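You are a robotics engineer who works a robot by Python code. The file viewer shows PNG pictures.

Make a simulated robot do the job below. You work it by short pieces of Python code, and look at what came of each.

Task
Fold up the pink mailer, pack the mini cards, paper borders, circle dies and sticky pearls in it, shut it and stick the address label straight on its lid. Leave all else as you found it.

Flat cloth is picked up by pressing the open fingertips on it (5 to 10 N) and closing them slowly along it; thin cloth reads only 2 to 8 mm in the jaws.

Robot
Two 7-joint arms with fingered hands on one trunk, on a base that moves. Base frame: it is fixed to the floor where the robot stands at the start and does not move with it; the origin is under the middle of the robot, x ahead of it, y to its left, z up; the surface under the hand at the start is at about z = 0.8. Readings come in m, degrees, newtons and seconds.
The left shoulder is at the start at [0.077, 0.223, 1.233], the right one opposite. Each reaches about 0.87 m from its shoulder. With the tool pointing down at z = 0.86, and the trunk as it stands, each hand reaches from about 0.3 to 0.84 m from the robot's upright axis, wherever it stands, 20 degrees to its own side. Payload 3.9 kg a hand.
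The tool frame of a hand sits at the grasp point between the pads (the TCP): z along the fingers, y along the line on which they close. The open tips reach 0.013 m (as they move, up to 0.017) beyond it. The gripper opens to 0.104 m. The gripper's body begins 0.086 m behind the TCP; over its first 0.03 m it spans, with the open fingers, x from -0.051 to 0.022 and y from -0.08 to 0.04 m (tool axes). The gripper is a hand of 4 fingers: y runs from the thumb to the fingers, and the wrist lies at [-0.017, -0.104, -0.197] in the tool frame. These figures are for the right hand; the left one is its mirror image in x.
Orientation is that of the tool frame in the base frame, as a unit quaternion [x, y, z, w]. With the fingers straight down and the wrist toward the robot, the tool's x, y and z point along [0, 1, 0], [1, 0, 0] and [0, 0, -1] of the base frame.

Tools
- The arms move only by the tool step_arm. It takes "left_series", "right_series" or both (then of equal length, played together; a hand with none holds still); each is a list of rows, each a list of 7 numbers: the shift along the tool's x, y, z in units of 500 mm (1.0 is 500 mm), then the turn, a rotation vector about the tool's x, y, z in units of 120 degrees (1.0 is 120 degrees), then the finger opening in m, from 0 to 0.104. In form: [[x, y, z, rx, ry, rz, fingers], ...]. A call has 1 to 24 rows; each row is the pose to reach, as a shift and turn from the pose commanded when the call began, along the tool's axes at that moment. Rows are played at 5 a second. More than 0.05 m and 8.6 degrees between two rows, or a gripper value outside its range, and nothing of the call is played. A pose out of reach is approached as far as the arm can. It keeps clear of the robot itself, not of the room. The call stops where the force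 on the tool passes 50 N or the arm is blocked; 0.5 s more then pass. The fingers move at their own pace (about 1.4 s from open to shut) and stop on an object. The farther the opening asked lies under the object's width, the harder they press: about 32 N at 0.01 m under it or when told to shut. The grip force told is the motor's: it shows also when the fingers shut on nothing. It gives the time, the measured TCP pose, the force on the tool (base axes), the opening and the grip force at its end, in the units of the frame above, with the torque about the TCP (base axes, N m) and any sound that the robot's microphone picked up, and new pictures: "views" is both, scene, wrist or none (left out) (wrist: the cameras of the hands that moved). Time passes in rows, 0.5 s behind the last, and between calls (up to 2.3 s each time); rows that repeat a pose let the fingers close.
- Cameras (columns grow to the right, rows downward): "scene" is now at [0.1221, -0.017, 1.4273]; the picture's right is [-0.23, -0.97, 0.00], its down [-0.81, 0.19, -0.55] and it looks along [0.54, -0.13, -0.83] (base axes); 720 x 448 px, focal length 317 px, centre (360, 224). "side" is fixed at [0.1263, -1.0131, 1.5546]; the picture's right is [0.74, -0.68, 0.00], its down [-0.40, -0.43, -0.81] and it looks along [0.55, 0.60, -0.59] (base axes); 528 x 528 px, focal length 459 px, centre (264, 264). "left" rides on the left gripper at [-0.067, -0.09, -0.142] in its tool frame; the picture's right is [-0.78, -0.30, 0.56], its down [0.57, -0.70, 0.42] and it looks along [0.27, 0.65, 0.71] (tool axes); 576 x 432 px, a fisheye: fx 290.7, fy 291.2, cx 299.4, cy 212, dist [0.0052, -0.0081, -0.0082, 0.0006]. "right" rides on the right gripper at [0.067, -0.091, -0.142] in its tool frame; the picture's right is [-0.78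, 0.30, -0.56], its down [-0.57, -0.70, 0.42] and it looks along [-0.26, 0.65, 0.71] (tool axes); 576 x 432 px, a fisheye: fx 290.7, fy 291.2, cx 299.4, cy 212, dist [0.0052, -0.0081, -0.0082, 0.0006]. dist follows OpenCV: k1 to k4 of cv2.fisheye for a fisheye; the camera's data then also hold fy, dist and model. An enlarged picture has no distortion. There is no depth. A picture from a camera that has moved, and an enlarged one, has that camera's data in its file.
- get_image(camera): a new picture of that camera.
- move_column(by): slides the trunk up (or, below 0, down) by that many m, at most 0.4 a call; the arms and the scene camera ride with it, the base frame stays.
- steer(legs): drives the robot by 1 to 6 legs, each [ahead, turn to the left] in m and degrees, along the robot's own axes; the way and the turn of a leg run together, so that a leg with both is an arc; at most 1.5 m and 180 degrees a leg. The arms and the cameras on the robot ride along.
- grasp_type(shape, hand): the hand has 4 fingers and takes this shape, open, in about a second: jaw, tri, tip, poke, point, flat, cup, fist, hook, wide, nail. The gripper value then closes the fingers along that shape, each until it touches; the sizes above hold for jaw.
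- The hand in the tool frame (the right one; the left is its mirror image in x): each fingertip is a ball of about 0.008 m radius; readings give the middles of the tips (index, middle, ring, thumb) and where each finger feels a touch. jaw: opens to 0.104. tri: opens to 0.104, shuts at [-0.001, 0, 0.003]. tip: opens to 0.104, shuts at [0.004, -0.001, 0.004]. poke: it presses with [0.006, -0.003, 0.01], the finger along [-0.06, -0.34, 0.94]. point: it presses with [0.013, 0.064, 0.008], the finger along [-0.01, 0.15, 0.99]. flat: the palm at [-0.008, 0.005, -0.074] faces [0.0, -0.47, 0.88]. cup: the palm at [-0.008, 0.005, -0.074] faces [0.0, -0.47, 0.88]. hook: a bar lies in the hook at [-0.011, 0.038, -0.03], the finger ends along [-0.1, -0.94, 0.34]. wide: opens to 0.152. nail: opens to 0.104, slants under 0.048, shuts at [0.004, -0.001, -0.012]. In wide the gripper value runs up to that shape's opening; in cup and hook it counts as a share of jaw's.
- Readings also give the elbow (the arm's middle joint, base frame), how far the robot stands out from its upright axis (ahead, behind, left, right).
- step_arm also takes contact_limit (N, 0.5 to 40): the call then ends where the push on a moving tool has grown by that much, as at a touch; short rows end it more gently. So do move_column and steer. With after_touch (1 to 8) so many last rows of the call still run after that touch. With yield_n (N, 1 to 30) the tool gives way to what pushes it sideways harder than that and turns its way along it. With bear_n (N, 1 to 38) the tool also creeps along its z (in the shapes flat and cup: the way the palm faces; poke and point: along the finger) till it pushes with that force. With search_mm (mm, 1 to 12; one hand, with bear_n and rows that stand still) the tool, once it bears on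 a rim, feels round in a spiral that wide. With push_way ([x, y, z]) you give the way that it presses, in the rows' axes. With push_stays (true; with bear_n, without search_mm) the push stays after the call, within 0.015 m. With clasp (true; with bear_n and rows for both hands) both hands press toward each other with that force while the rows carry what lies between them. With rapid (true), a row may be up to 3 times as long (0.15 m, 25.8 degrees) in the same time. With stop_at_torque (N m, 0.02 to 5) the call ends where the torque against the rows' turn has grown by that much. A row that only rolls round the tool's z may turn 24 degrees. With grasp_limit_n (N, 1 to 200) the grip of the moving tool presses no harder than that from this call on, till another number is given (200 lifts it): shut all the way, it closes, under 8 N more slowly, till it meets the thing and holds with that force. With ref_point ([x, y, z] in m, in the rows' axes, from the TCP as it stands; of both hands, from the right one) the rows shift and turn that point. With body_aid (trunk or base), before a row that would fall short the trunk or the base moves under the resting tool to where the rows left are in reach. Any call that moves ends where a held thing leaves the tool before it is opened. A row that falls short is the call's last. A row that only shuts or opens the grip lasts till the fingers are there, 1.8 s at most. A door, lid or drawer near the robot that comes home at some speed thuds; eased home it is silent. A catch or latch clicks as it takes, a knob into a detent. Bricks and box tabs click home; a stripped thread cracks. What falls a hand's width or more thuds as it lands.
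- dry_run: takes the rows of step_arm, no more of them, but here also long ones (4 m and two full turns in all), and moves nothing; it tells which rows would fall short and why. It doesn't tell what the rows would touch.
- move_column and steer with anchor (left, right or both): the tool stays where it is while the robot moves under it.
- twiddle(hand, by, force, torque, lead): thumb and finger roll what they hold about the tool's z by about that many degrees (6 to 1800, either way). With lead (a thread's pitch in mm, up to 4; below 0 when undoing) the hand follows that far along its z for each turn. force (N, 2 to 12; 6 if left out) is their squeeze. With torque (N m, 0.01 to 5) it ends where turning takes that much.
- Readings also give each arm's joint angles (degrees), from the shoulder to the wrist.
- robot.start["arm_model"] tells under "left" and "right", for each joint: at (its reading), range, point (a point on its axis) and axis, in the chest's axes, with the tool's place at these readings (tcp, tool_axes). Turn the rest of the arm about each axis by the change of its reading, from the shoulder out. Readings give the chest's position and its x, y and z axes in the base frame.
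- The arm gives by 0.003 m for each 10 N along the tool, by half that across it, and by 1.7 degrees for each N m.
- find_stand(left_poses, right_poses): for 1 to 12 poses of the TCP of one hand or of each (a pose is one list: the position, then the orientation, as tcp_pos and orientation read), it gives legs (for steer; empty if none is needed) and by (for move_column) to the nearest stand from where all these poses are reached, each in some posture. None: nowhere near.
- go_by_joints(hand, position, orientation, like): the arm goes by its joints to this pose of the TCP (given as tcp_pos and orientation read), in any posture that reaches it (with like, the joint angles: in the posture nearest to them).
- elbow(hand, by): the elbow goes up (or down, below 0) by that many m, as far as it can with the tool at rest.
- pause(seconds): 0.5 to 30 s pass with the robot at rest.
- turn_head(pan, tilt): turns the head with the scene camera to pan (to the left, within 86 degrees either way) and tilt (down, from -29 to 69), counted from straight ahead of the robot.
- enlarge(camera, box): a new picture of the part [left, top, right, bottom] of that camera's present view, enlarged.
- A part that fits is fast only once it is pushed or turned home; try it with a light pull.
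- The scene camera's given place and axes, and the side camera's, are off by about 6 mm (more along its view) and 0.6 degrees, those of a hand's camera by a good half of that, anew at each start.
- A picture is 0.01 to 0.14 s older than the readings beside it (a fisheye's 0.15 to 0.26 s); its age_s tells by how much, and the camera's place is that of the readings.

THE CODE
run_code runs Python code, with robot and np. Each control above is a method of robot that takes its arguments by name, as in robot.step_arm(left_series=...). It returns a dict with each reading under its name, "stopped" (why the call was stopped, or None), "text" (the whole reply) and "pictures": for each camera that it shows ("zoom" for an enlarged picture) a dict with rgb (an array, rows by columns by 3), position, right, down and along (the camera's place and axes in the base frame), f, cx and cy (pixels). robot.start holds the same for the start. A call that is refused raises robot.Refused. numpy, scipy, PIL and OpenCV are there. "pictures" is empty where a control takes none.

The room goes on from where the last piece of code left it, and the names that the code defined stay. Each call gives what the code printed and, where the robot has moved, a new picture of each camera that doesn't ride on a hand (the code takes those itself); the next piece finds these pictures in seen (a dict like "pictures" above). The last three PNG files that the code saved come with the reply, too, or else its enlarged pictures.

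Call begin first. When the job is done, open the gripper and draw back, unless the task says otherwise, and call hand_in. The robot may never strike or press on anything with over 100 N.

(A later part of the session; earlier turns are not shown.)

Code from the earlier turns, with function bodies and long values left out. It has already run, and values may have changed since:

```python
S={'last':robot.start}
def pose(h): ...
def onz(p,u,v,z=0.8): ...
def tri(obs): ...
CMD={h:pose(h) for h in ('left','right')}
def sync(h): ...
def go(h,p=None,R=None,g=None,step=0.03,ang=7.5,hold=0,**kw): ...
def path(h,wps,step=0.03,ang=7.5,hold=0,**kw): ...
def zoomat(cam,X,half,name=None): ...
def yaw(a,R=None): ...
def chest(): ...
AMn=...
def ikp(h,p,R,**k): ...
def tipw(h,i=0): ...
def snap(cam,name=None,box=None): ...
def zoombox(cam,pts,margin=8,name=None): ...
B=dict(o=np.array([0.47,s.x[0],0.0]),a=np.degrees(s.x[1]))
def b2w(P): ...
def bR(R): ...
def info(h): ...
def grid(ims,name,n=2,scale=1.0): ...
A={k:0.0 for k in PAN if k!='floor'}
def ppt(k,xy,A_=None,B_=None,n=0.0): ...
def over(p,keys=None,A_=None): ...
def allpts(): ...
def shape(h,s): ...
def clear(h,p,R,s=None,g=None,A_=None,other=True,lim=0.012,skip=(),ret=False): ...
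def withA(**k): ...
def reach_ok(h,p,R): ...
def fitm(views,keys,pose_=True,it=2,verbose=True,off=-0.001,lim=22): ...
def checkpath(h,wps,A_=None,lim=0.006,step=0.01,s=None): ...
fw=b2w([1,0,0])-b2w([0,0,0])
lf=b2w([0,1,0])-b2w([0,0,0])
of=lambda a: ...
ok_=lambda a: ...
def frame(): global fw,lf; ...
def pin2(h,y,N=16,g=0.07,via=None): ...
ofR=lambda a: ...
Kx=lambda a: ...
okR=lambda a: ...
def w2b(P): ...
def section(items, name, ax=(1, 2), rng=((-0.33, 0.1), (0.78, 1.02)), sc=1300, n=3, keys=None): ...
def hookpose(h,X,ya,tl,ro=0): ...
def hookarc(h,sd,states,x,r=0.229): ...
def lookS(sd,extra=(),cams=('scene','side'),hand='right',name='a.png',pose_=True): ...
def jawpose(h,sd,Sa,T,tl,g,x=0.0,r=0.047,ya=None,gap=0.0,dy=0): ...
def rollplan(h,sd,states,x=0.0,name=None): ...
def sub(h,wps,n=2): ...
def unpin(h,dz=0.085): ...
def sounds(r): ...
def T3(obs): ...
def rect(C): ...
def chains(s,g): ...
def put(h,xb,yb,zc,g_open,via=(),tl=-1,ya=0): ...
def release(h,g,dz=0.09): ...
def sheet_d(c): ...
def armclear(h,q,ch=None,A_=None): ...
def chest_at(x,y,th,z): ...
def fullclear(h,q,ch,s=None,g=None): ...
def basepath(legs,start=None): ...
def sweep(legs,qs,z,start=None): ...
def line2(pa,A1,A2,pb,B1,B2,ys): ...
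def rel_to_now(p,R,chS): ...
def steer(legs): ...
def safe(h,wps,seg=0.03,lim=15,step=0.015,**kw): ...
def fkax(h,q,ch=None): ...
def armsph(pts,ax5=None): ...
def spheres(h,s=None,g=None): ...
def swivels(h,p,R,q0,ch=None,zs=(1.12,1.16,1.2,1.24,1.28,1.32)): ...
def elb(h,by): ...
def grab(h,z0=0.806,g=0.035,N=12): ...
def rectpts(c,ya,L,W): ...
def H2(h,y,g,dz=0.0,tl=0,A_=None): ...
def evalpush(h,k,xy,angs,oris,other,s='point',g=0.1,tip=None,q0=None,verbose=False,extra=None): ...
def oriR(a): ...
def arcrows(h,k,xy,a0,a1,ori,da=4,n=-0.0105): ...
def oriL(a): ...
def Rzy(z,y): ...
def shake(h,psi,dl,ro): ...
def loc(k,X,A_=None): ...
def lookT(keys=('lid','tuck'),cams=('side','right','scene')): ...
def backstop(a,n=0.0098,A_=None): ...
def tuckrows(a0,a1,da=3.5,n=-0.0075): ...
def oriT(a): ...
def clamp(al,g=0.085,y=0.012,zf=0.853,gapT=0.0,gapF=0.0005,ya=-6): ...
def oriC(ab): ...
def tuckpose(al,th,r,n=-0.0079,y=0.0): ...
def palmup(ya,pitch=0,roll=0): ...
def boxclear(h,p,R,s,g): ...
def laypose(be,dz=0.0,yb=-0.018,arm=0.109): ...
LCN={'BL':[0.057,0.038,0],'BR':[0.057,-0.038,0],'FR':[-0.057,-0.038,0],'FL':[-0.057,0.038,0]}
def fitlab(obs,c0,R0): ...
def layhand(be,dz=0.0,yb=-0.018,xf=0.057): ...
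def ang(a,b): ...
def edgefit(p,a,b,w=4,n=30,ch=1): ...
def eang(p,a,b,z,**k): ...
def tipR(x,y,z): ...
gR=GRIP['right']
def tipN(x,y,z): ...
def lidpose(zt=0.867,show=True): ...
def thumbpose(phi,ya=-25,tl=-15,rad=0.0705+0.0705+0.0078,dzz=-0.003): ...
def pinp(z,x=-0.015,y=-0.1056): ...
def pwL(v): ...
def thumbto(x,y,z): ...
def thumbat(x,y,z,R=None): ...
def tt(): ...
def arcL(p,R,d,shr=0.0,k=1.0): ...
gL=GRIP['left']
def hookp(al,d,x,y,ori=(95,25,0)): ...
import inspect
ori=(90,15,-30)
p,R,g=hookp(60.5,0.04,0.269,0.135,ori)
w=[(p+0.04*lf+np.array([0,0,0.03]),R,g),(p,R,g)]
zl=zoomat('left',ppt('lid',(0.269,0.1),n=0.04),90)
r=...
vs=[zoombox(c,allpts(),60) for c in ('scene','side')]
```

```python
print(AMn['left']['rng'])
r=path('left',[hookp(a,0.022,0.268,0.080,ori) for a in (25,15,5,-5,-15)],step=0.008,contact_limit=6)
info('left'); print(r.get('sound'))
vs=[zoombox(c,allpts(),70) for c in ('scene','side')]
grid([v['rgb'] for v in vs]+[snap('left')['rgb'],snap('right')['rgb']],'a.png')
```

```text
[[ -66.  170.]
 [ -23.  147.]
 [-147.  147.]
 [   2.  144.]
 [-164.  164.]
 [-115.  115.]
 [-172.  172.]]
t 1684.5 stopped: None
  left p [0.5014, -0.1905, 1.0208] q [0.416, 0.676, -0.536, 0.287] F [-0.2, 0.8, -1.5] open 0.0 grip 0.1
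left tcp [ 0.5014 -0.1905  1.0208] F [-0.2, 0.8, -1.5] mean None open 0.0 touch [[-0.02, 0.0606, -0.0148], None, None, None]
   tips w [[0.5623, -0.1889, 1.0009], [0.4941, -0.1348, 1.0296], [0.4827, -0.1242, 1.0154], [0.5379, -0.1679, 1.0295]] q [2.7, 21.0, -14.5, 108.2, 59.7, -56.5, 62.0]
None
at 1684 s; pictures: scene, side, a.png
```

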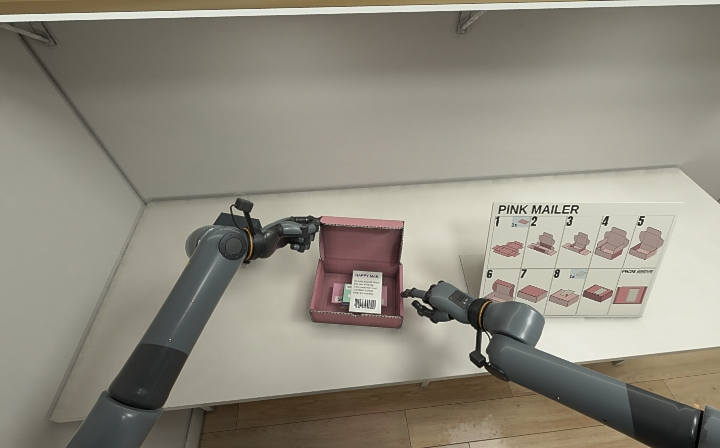

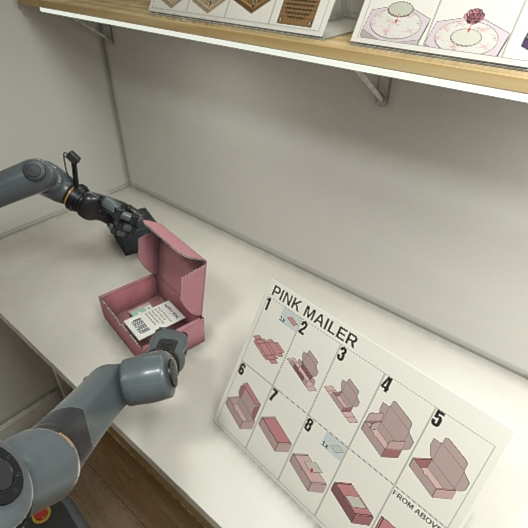

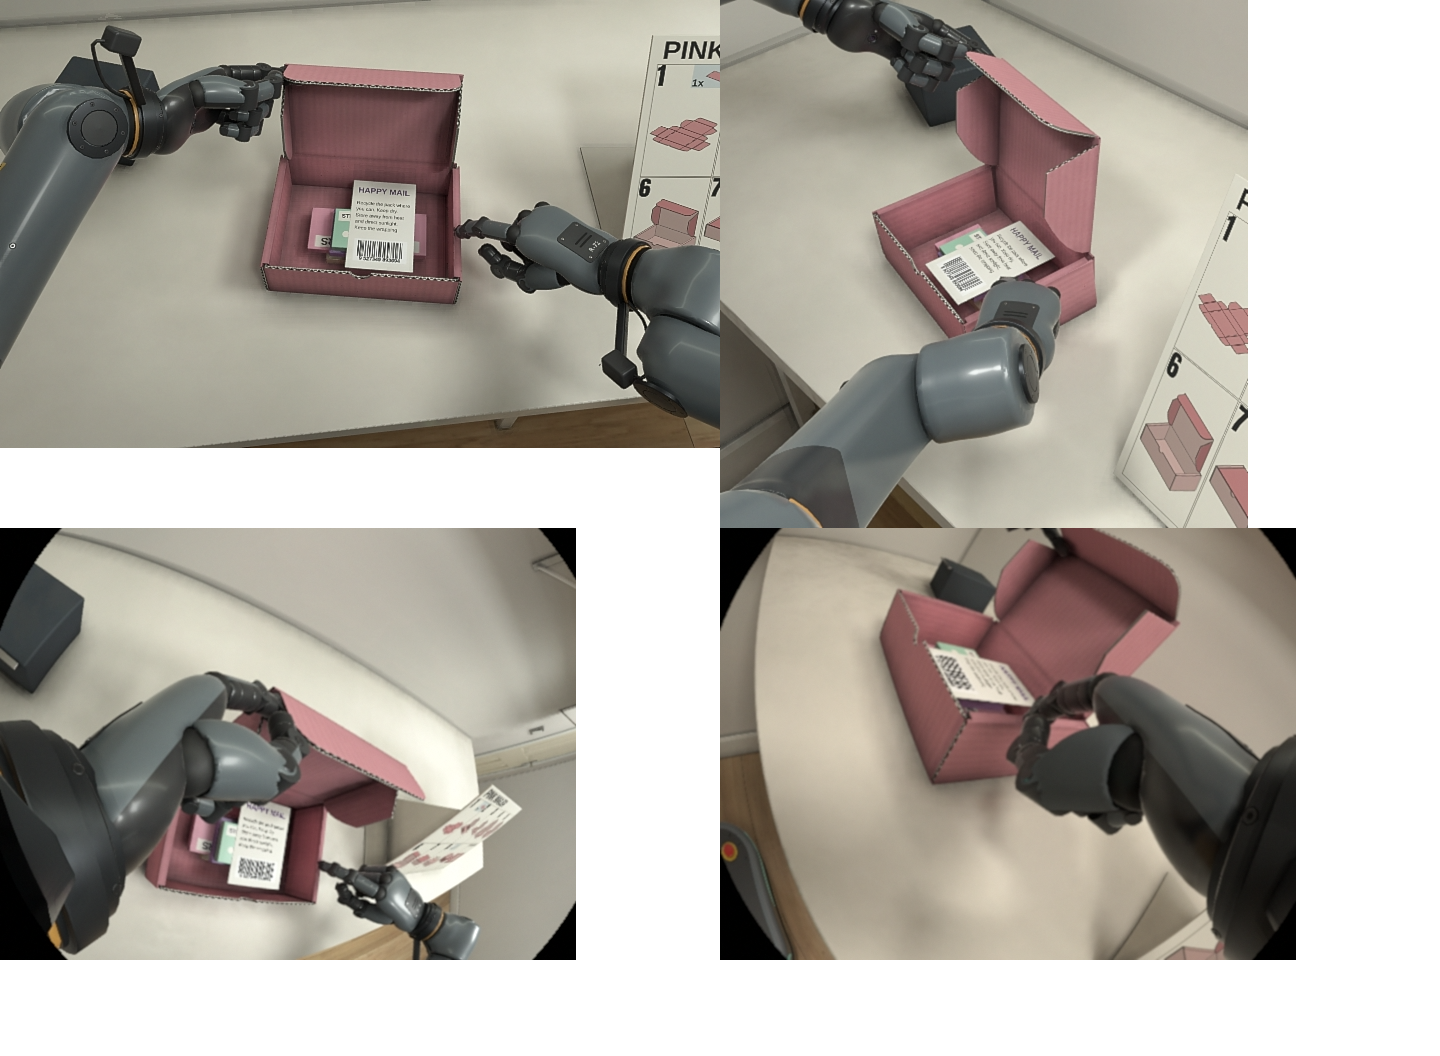

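```python
A['lid']=-3; A['tuck']=70
vs=[zoombox(c,allpts(),22) for c in ('scene','side')]
fitm(vs,['lid','tuck'],it=3); fitm(vs,['lid','tuck','K'],it=2)
frame()
grid([over(v) for v in vs],'a.png')
print(loc('lid',tipw('left')), A['lid'],A['tuck'],A['K'],B)
p,R=pose('left'); print(clear('left',p,R,'point',0.0,lim=0.012))
```

```text
fit med 0.92 mm o [ 0.4742 -0.2639] a -3.2 {'lid': -12.7, 'tuck': 70.3}
fit med 0.85 mm o [ 0.4739 -0.2638] a -3.3 {'lid': -8.1, 'tuck': 68.6, 'K': 88.0}
[0.2702 0.0799 0.0135] -8.100215279751723 68.64960725216386 87.99884995258829 {'o': array([ 0.4739, -0.2638,  0.    ]), 'a': np.float64(-3.294761229793753)}
{'lid': (3.1, 'i2'), 'tuck': (-1.8, 'i2'), 'dL': (-1.4, 'i2')}
at 1684 s; pictures: a.png
```

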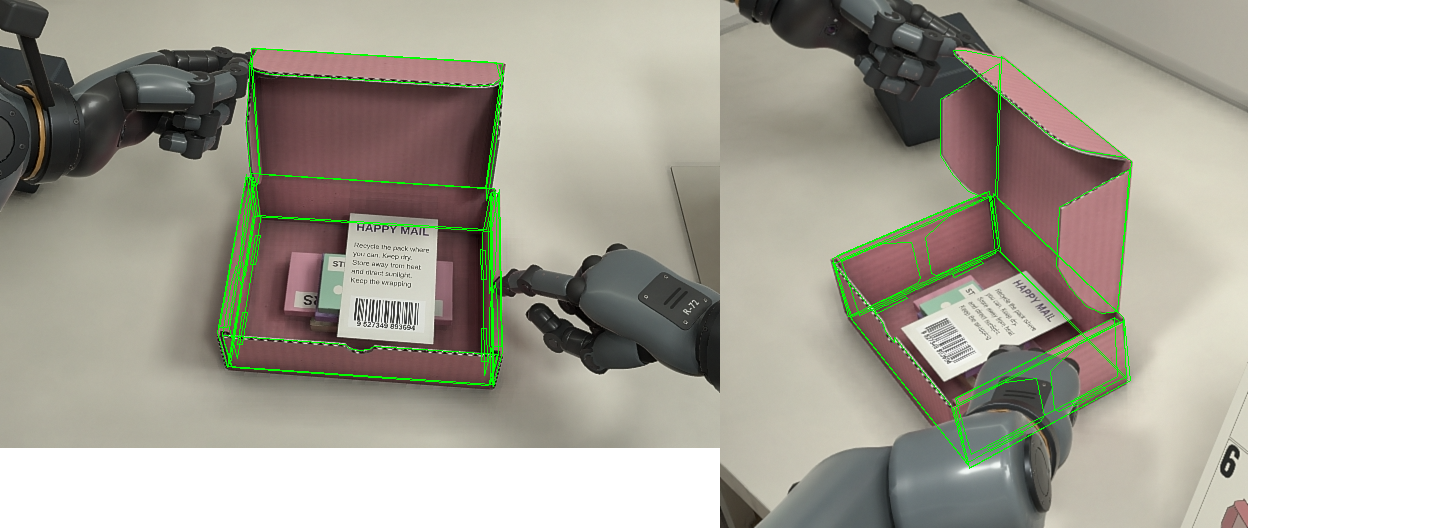

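```python
A['K']=90
r=path('left',[hookp(a,0.018,0.266,0.080,ori) for a in (-20,-30,-40,-50)],step=0.008,contact_limit=6)
info('left'); print(r.get('sound'))
A['lid']=-45
vs=[zoombox(c,allpts(),22) for c in ('scene','side')]
fitm(vs,['lid','tuck'],it=3); fitm(vs,['lid','tuck','K'],it=2)
frame()
grid([over(v) for v in vs],'a.png')
print(loc('lid',tipw('left')))
```

```text
t 1688.4 stopped: None
  left p [0.577, -0.1949, 0.9869] q [0.422, 0.673, -0.534, 0.29] F [1.7, -0.4, 5.0] open 0.0 grip 0.1
left tcp [ 0.577  -0.1949  0.9869] F [1.7, -0.4, 5.0] mean None open 0.0 touch [[-0.0064, 0.0599, -0.0147], None, None, None]
   tips w [[0.6382, -0.1937, 0.9679], [0.57, -0.1391, 0.9956], [0.5588, -0.1285, 0.9813], [0.6135, -0.1726, 0.9961]] q [16.6, 18.0, -14.7, 86.1, 65.6, -52.7, 52.5]
None
fit med 1.37 mm o [ 0.4744 -0.263 ] a -3.4 {'lid': -47.6, 'tuck': 72.1}
fit med 1.33 mm o [ 0.4743 -0.2626] a -3.5 {'lid': -43.6, 'tuck': 73.3, 'K': 87.1}
[0.2674 0.0787 0.0149]
at 1688 s; pictures: scene, side, a.png
```

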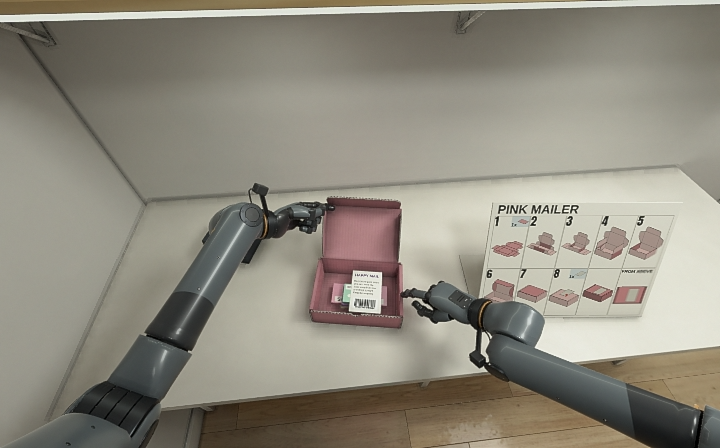

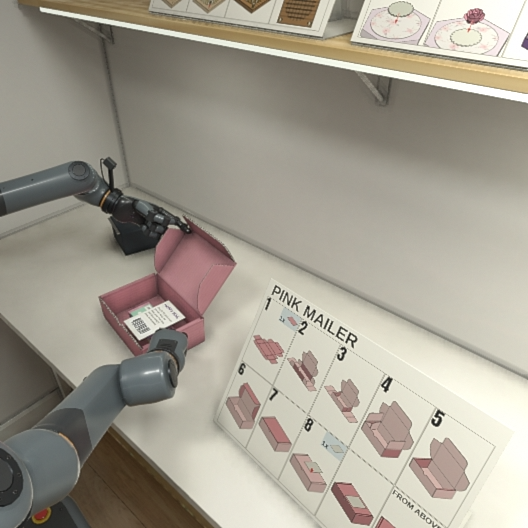

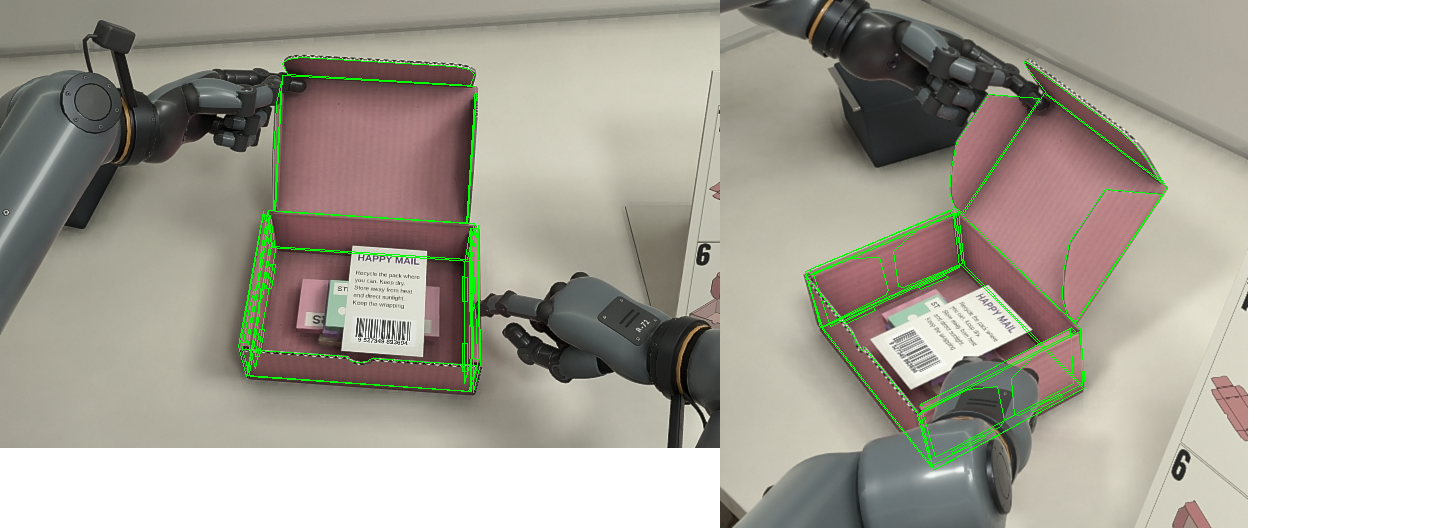

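```python
for a in (-42,-34,-26,-18):
    r=path('left',[hookp(a,0.019,0.266,0.080,ori)],step=0.008,hold=2,quiet=True)
    print(a,r['left_contact_force'],r.get('left_mean force'),r.get('left_touch'),r['right_contact_force'],r.get('sound'))
A['lid']=-15; A['K']=90
vs=[zoombox(c,allpts(),22) for c in ('scene','side')]
fitm(vs,['lid','tuck'],it=3); fitm(vs,['lid','tuck','K'],it=2)
frame()
grid([over(v) for v in vs],'a.png')
print(loc('lid',tipw('left')))
```

```text
-42 [-0.2, -0.8, 1.7] [0.1, -0.57, 1.7] [[-0.0057, 0.061, -0.0143], None, None, None] [0.0, -4.0, 22.6] None
-34 [-0.1, -0.7, -0.4] [-0.17, -0.05, 0.87] [[-0.0057, 0.0628, -0.0137], None, None, None] [0.6, -3.0, 21.6] None
-26 [0.0, -0.1, 1.6] [0.09, -0.21, 1.21] [[-0.0069, 0.0627, -0.0144], None, None, None] [0.2, -3.5, 21.0] None
-18 [-0.3, 0.7, 0.1] [-0.36, 0.13, -0.08] [[-0.0141, 0.0633, -0.0137], None, None, None] [0.3, -3.5, 20.9] None
fit med 1.09 mm o [ 0.4742 -0.2636] a -3.4 {'lid': -19.7, 'tuck': 71.9}
fit med 0.99 mm o [ 0.4739 -0.2634] a -3.4 {'lid': -16.1, 'tuck': 70.6, 'K': 87.7}
[0.2686 0.0812 0.013 ]
at 1694 s; pictures: scene, side, a.png
```

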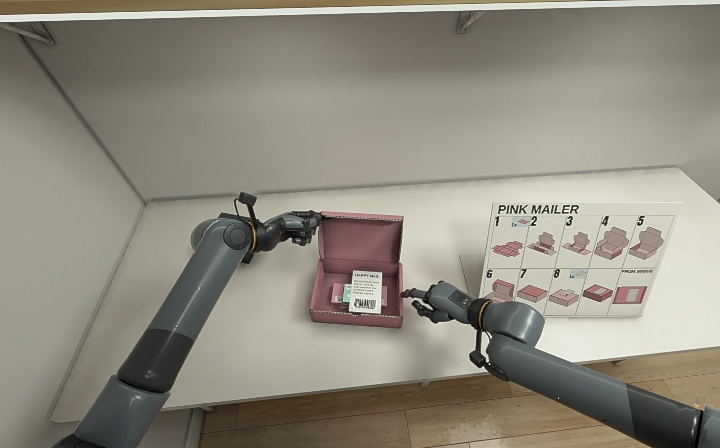

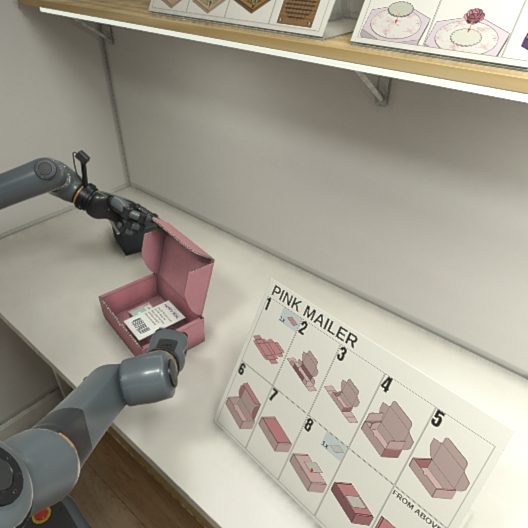

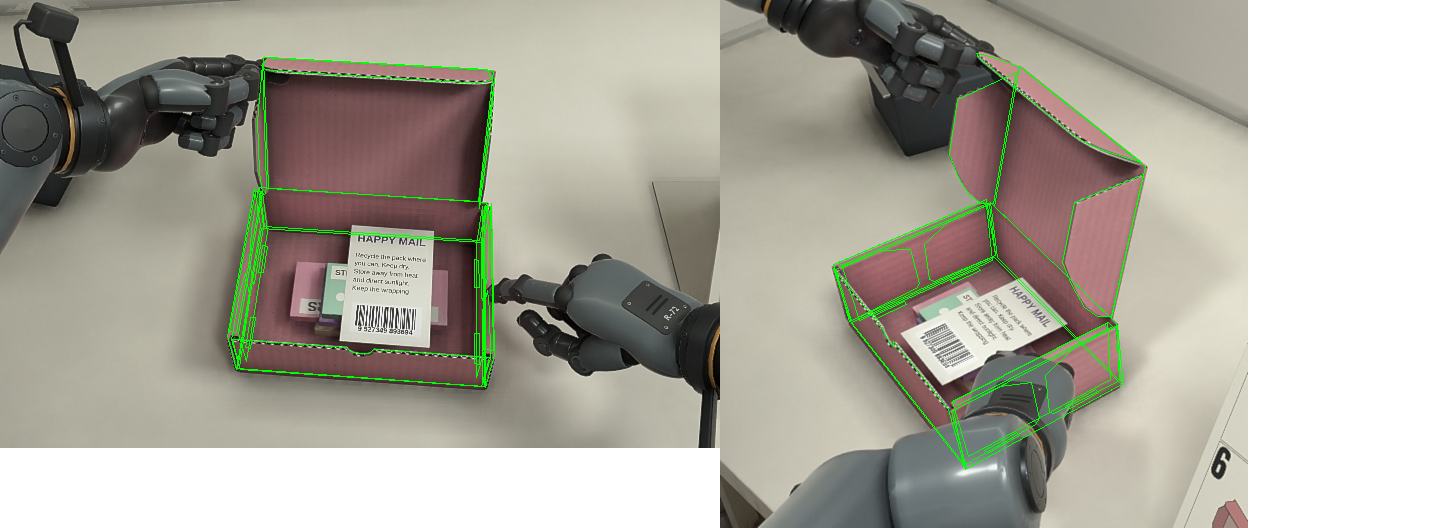

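```python
r=path('left',[hookp(-18,0.03,0.269,0.080,ori),hookp(-18,0.042,0.270,0.080,ori)],step=0.006,hold=2)
print(r.get('left_touch'))
A['lid']=-15; A['K']=90
vs=[zoombox(c,allpts(),22) for c in ('scene','side')]
fitm(vs,['lid','tuck','dL','dR'],it=3); fitm(vs,['lid','tuck','K','dL','dR'],it=2)
frame()
grid([over(v) for v in vs],'a.png')
print(loc('lid',tipw('left')))
p,R=pose('left'); print(clear('left',p,R,'point',0.0,lim=0.012))
```

```text
t 1696.3 stopped: None
  left p [0.4974, -0.1911, 1.0262] q [0.417, 0.673, -0.537, 0.291] F [0.9, -0.5, -0.1] open 0.0958 grip 0.0
None
fit med 1.05 mm o [ 0.4741 -0.2634] a -3.3 {'lid': -16.5, 'tuck': 71.0, 'dL': 99.9, 'dR': 96.0}
fit med 1.01 mm o [ 0.474 -0.263] a -3.4 {'lid': -12.6, 'tuck': 69.5, 'K': 87.6, 'dL': 97.0, 'dR': 96.1}
[0.2737 0.078  0.0312]
{'tuck': (0.6, 'i2'), 'dL': (7.2, 'i2')}
at 1696 s; pictures: scene, side, a.png
```

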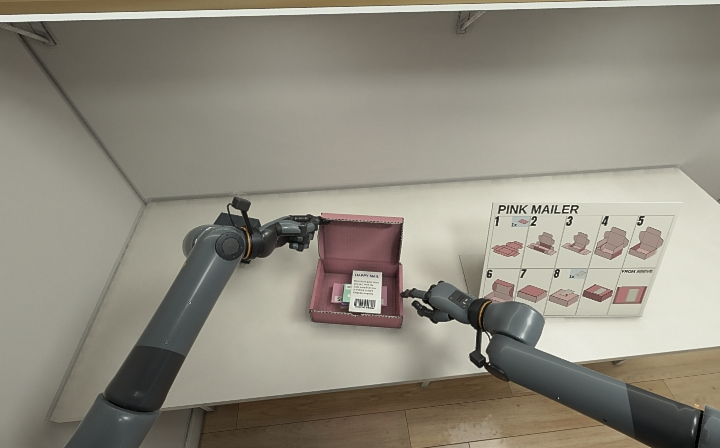

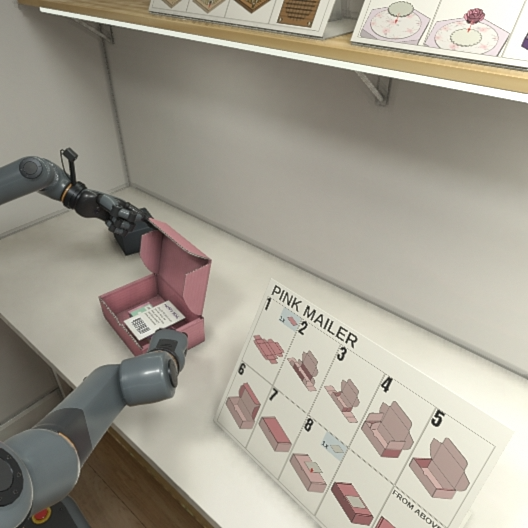

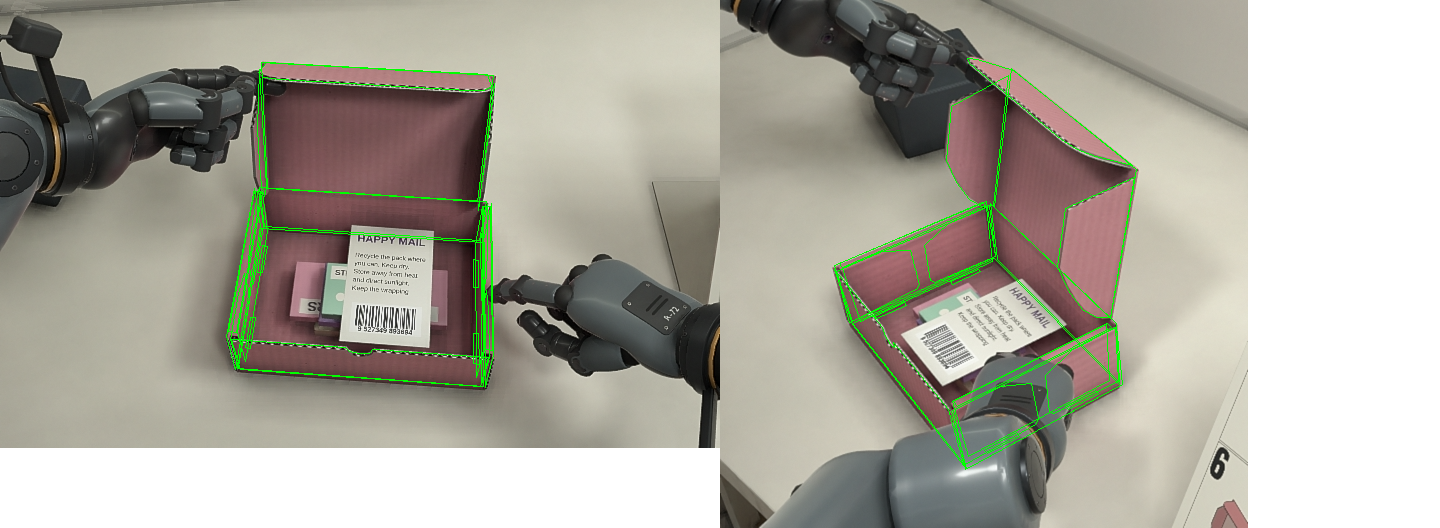

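```python
p,R=CMD['left']
r=path('left',[(p+np.array([-0.003,0,-0.003]),R,gL),(p+np.array([-0.003,0,-0.003])+0.05*lf,R,gL)],step=0.008)
print(r.get('left_touch'))
p,R=CMD['left']
ok=safe('left',[(p+0.05*lf-0.06*fw,R,gL)],seg=0.06,step=0.02)
sync('right'); p,R=CMD['right']
r=path('right',[(p+np.array([0,0,0.012]),R,gR),(p+np.array([0,0,0.04])-0.05*lf,R,gR)],step=0.006)
info('right')
A['dL']=86
vs=[zoombox(c,allpts(),22) for c in ('scene','side')]
fitm(vs,['lid','tuck','dL','dR'],it=3); fitm(vs,['lid','tuck','K','dL','dR'],it=2)
frame()
zs=zoomat('scene',b2w([0,0,0.843]),42); zd=zoomat('side',b2w([0,0,0.843]),60)
grid([over(v) for v in vs]+[zs['rgb'],zd['rgb']],'a.png')
```

```text
t 1698.4 stopped: None
  left p [0.4979, -0.141, 1.0244] q [0.417, 0.673, -0.537, 0.291] F [0.7, -0.3, 0.7] open 0.0958 grip 0.0
None
[ 0.456 -0.101  1.024] [ -7.  27.  -3. 114.  73. -62.  53.] [0.02 0.09 1.1 ] {'lid': (68, 'itip')}
[ 0.441 -0.086  1.025] [-10.  28.  -1. 116.  75. -62.  52.] [0.01 0.1  1.1 ] {}
t 1703.0 stopped: None
  right p [0.4076, -0.4695, 0.8818] q [0.397, 0.908, 0.134, 0.003] F [-0.6, 0.5, -0.3] open 0.096 grip 0.1
right tcp [ 0.4076 -0.4695  0.8818] F [-0.6, 0.5, -0.3] mean None open 0.096 touch None
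   tips w [[0.4437, -0.4194, 0.8984], [0.4043, -0.4948, 0.9326], [0.4143, -0.512, 0.9352], [0.4136, -0.4425, 0.9163]] q [8.4, 72.2, -59.4, 110.6, 34.3, -2.6, 21.7]
fit med 0.95 mm o [ 0.4741 -0.2633] a -3.4 {'lid': -12.6, 'tuck': 70.3, 'dL': 95.0, 'dR': 96.1}
fit med 0.94 mm o [ 0.4742 -0.2634] a -3.4 {'lid': -13.1, 'tuck': 70.5, 'K': 87.9, 'dL': 95.1, 'dR': 96.1}
at 1703 s; pictures: scene, side, a.png
```

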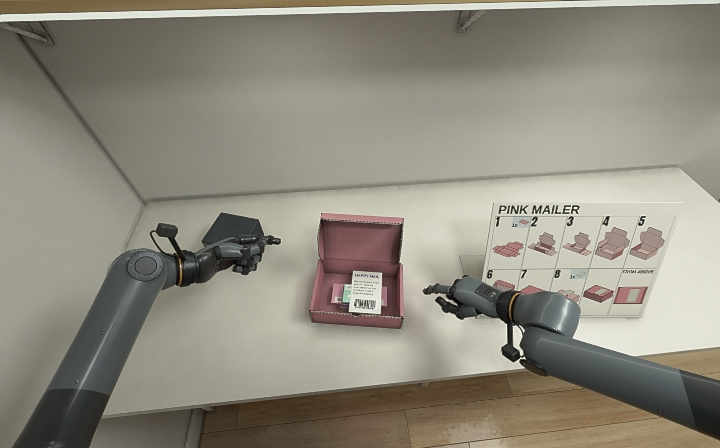

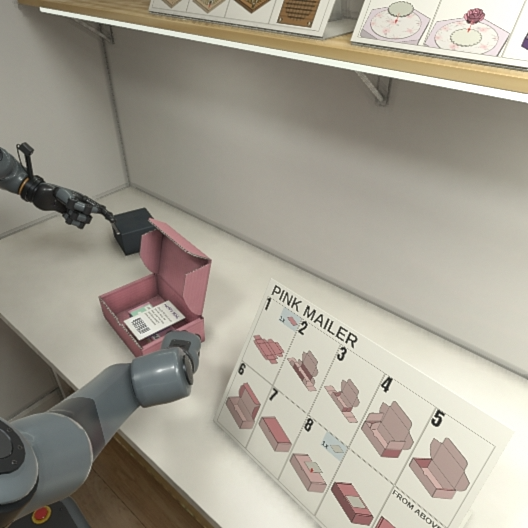

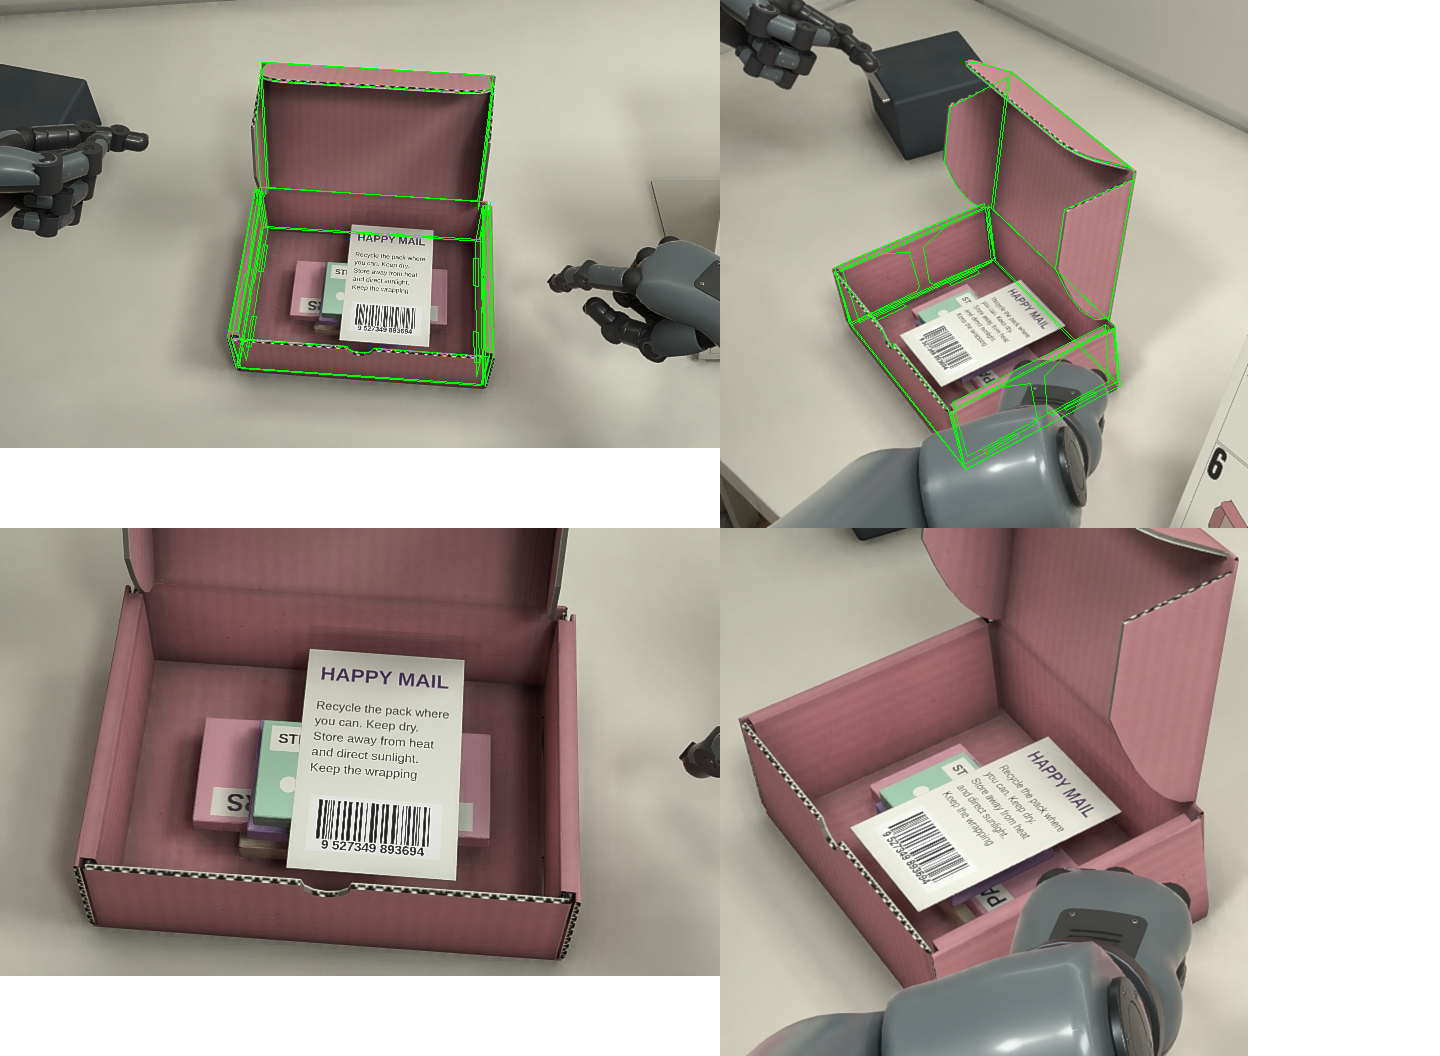

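```python
print(LCN)
cs=[(310,121),(464,132),(456,352),(287,339)]; cd=[(328,209),(400,287),(199,383),(131,297)]
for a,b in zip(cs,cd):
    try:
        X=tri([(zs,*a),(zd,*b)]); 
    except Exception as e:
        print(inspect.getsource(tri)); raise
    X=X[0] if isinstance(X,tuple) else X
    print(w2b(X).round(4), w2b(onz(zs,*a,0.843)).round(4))
```

```text
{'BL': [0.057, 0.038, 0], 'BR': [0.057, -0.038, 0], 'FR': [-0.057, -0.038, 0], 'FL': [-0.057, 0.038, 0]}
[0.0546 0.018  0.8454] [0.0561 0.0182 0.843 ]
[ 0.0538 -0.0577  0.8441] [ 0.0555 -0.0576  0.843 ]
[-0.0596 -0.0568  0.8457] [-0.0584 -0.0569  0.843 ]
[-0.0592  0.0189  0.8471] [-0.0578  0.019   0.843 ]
at 1703 s; pictures: none, as the robot has not moved
```

```python
for uv in [(254,288),(290,291),(249,302),(240,320),(262,193),(195,295)]:
    print(uv,[w2b(onz(zs,*uv,z))[:2].round(4).tolist() for z in (0.844,0.835,0.826,0.818)])
Rg=bR(yaw(-90))
for xb in (-0.040,):
  for g in (0.09,0.076):
    for z in (0.848,0.90):
        p=b2w([xb,-0.0195,z]); print(xb,g,z,clear('left',p,Rg,'tri',g,lim=0.025))
q=ikp('left',b2w([-0.04,-0.0195,0.848]),Rg,q0=S['last']['left_joint angles']); print({k:v for k,v in fullclear('left',q,chest(),'tri',0.09).items() if v[0]<90})
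q=ikp('left',np.array([0.56,0.05,0.88]),yaw(-102),q0=q); print({k:v for k,v in fullclear('left',q,chest(),'tri',0.09).items() if v[0]<90})
```

```text
(254, 288) [[-0.0348, 0.0363], [-0.0304, 0.0371], [-0.0261, 0.0378], [-0.0223, 0.0385]]
(290, 291) [[-0.035, 0.0197], [-0.0307, 0.0203], [-0.0264, 0.0209], [-0.0225, 0.0213]]
(249, 302) [[-0.0418, 0.0379], [-0.0375, 0.0387], [-0.0333, 0.0394], [-0.0295, 0.0401]]
(240, 320) [[-0.0508, 0.041], [-0.0466, 0.0418], [-0.0425, 0.0426], [-0.0388, 0.0434]]
(262, 193) [[0.0141, 0.0376], [0.0191, 0.0384], [0.024, 0.0392], [0.0284, 0.0399]]
(195, 295) [[-0.0402, 0.0628], [-0.0359, 0.0639], [-0.0317, 0.065], [-0.0279, 0.066]]
-0.04 0.09 0.848 {'F': (13.0, 'i2'), 'eFR': (15.0, 'm2'), 'SR': (18.0, 'm2'), 'rR': (10.8, 'm1'), 'IR': (9.5, 'm2')}
-0.04 0.09 0.9 {}
-0.04 0.076 0.848 {'F': (13.4, 'i2'), 'eFR': (20.0, 'm1'), 'SR': (22.6, 'm1'), 'rR': (15.2, 'm1'), 'IR': (14.2, 'm1')}
-0.04 0.076 0.9 {}
left q [ 27.  22. -51.  85.  63. -60. -51.] err 0.000 0.0 margin 45 elbow [0.188 0.037 1.122] wrist [ 0.456 -0.177  1.045]
{'lid': (31, 'barrel'), 'table': (35, 'mtip'), 'box': (10, 'm2')}
left q [  55.   29.  -37.   21.   91.  -84. -115.] err 0.003 1.4 margin 19 elbow [0.292 0.044 1.238] wrist [0.591 0.146 1.08 ]
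{'table': (68, 'mtip'), 'disp': (2, 'ttip')}
at 1703 s; pictures: none, as the robot has not moved
```

```python
Rg=bR(yaw(-94))
for bx,by in [(-0.042,-0.2645),(0.04,-0.263),(0.04,-0.20)]:
    ch=chest_at(bx,by,0.9,1.357); q=S['last']['left_joint angles']; print('--',bx,by)
    for nm,p,R in [('grip',b2w([-0.043,-0.0195,0.848]),Rg),('up',b2w([-0.10,-0.0195,0.92]),Rg),('mid',np.array([0.42,-0.05,0.92]),yaw(-100)),('park',np.array([0.53,0.10,0.885]),yaw(-106))]:
        print(nm,end=' '); q=ikp('left',p,R,q0=q,ch=ch); print('      ',{k:v for k,v in fullclear('left',q,ch,'tri',0.085).items() if v[0]<90})
zd=zoomat('scene',np.array([0.60,0.09,0.87]),36); zd2=zoomat('side',np.array([0.60,0.09,0.87]),44)
grid([zd['rgb'],zd2['rgb']],'a.png')
```

```text
-- -0.042 -0.2645
grip left q [ 28.  21. -50.  84.  65. -63. -57.] err 0.000 0.0 margin 44 elbow [0.188 0.03  1.123] wrist [ 0.46  -0.179  1.045]
       {'lid': (27, 'barrel'), 'table': (35, 'mtip'), 'box': (7, 'i2')}
up left q [ 26.  33. -54. 108.  63. -65. -41.] err 0.000 0.0 margin 36 elbow [0.172 0.089 1.139] wrist [ 0.403 -0.175  1.117]
       {'box': (43, 'mtip')}
mid left q [ 21.  55. -37. 101.  92. -71. -73.] err 0.000 0.0 margin 43 elbow [0.138 0.18  1.201] wrist [0.455 0.05  1.117]
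       {'box': (59, 'mtip')}
park left q [  53.   33.  -37.   21.   91.  -89. -122.] err 0.002 1.1 margin 19 elbow [0.28  0.064 1.239] wrist [0.57  0.193 1.084]
       {'table': (72, 'mtip'), 'disp': (21, 'mtip')}
-- 0.04 -0.263
grip left q [ 19.  28. -56. 101.  57. -60. -47.] err 0.000 0.0 margin 43 elbow [0.221 0.071 1.112] wrist [ 0.46  -0.179  1.045]
       {'lid': (25, 'barrel'), 'table': (35, 'mtip'), 'box': (7, 'i2')}
up left q [ 14.  36. -56. 122.  52. -66. -35.] err 0.000 0.0 margin 22 elbow [0.196 0.108 1.122] wrist [ 0.403 -0.175  1.117]
       {'box': (43, 'mtip')}
mid left q [  8.  64. -35. 118.  90. -64. -69.] err 0.000 0.0 margin 26 elbow [0.16  0.213 1.221] wrist [0.455 0.05  1.117]
       {'box': (59, 'mtip')}
park left q [  32.   57.  -44.   70.  106.  -79. -104.] err 0.000 0.0 margin 36 elbow [0.255 0.18  1.229] wrist [0.575 0.196 1.082]
       {'table': (72, 'mtip'), 'disp': (19, 'mtip')}
-- 0.04 -0.2
grip left q [ 23.  20. -60.  94.  53. -58. -42.] err 0.000 0.0 margin 43 elbow [0.243 0.091 1.107] wrist [ 0.46  -0.179  1.045]
       {'lid': (24, 'barrel'), 'table': (35, 'mtip'), 'box': (7, 'i2')}
up left q [ 23.  29. -65. 116.  49. -62. -26.] err 0.000 0.0 margin 28 elbow [0.239 0.135 1.121] wrist [ 0.403 -0.176  1.117]
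       {'box': (43, 'mtip')}
mid left q [ 11.  56. -39. 120.  80. -65. -60.] err 0.000 0.0 margin 24 elbow [0.174 0.251 1.187] wrist [0.455 0.05  1.117]
       {'lwall': (69, 'upper1.0'), 'box': (59, 'mtip')}
park left q [ 31.  56. -46.  79. 103. -74. -95.] err 0.000 0.0 margin 41 elbow [0.255 0.24  1.223] wrist [0.575 0.196 1.082]
       {'table': (72, 'mtip'), 'disp': (19, 'mtip')}
at 1703 s; pictures: a.png
```

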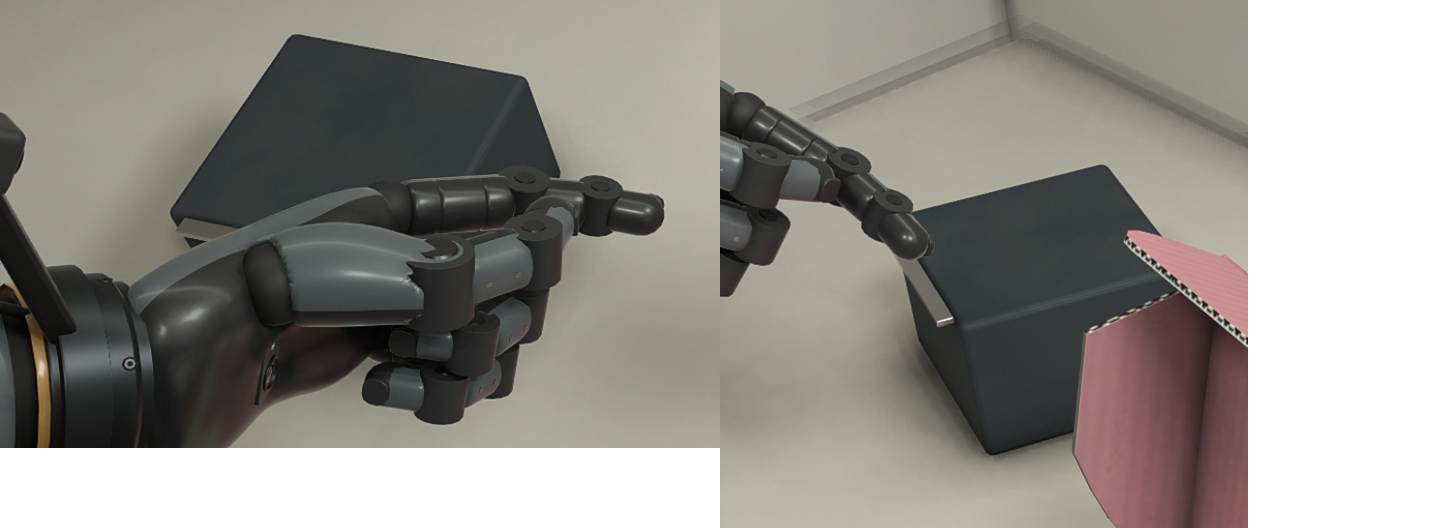

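```python
p,R=CMD['right']
ok=safe('right',[(p+np.array([-0.07,0.02,0.06]),R,gR)],seg=0.06,step=0.02)
Rg=bR(yaw(-94))
ok=safe('left',[(np.array([0.36,-0.10,0.98]),Rg,gL)],seg=0.08,step=0.02)
sweep([(0.082,0)],{h:S['last'][h+'_joint angles'] for h in('left','right')},chest()[0][2])
```

```text
[ 0.368 -0.458  0.919] [ -6.  75. -47. 122.  28.  -8.  24.] [ 0.04 -0.76  1.26] {}
[ 0.34  -0.449  0.944] [-15.  77. -39. 129.  23. -10.  27.] [ 0.01 -0.76  1.27] {}
[ 0.432 -0.088  1.021] [ -8.  30.  -0. 113.  81. -65.  36.] [0.01 0.11 1.11] {}
[ 0.424 -0.089  1.016] [ -5.  32.  -1. 110.  86. -69.  22.] [0.03 0.12 1.11] {}
[ 0.415 -0.091  1.011] [ -2.  34.  -2. 109.  88. -73.   9.] [0.04 0.12 1.11] {}
[ 0.408 -0.092  1.007] [  0.  35.  -4. 108.  89. -76.  -2.] [0.06 0.12 1.12] {}
[ 0.4   -0.092  1.002] [  2.  36.  -6. 108.  89. -79. -13.] [0.07 0.13 1.12] {}
[ 0.391 -0.094  0.998] [  3.  38.  -9. 110.  88. -81. -23.] [0.07 0.13 1.13] {}
[ 0.382 -0.097  0.994] [  4.  39. -12. 112.  86. -83. -33.] [0.08 0.14 1.13] {}
[ 0.374 -0.098  0.988] [  5.  41. -14. 116.  83. -84. -42.] [0.08 0.14 1.14] {}
[ 0.365 -0.099  0.984] [  5.  43. -18. 120.  79. -84. -50.] [0.08 0.15 1.14] {}
[ 0.36  -0.098  0.981] [  4.  45. -21. 123.  76. -84. -57.] [0.07 0.16 1.15] {}
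left {'lid': (69, 'r1', 1), 'box': (103, 'itip', 1)}
right {'sheet': (91, 'r2', 1), 'lid': (55, 'itip', 1), 'box': (86, 'itip', 1)}
at 1717 s; pictures: scene, side
```

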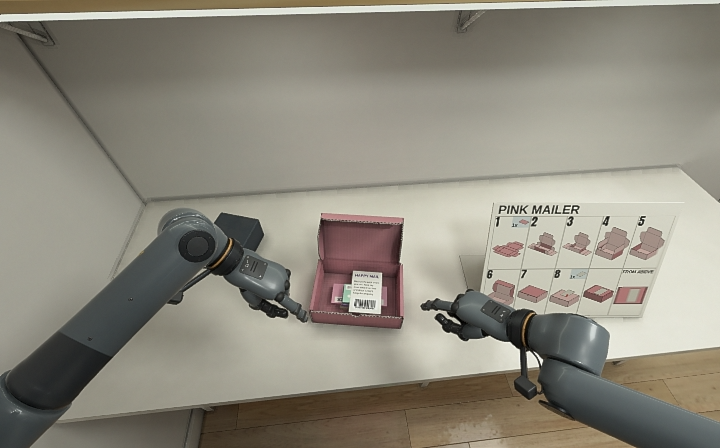

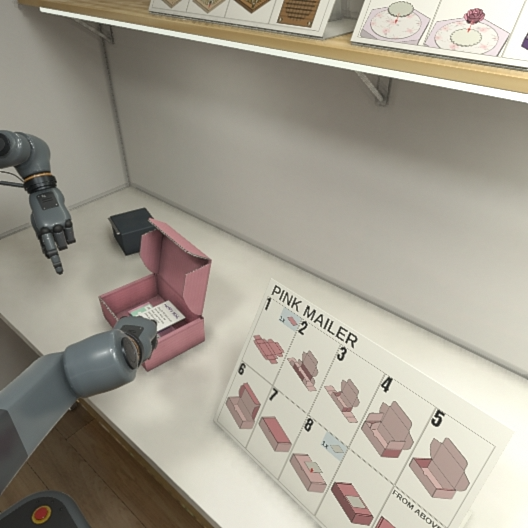

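```python
shape('left','tri')
for g in (0.09,0.078,0.072):
    r=go('left',g=g,hold=5,quiet=True); print(g,r['left_opening'],r['left_fingertips'])
r=go('left',g=0.092,hold=3,quiet=True)
r=steer([(0.082,0)])
vs=[zoombox(c,allpts(),22) for c in ('scene','side')]
fitm(vs,['lid','tuck'],it=3); frame()
zs=zoomat('scene',b2w([0,0,0.843]),44)
grid([over(v) for v in vs]+[zs['rgb'],snap('left')['rgb']],'a.png')
```

```text
left tri 0.0911 [[-0.0122, 0.0565, 0.003], [0.0115, 0.051, 0.0042], [0.0301, -0.0069, -0.0537], [-0.0017, -0.0517, 0.0047]]
0.09 0.0928 [[-0.0102, 0.0486, 0.0061], [0.0109, 0.0531, 0.0045], [0.0301, -0.0069, -0.0537], [0.0013, -0.0545, 0.0028]]
0.078 0.0804 [[-0.011, 0.0474, 0.0039], [0.0114, 0.0468, 0.004], [0.0301, -0.0069, -0.0537], [-0.0002, -0.0472, 0.0028]]
0.072 0.0735 [[-0.0104, 0.0439, 0.0041], [0.011, 0.0443, 0.0037], [0.0301, -0.0069, -0.0537], [-0.0003, -0.0437, 0.0028]]
None [0.0396, -0.2604, 0.8] [0.0428, -0.2611, 1.3562] {}
fit med 0.87 mm o [ 0.4733 -0.2637] a -3.4 {'lid': -13.0, 'tuck': 70.2}
at 1727 s; pictures: scene, side, a.png
```

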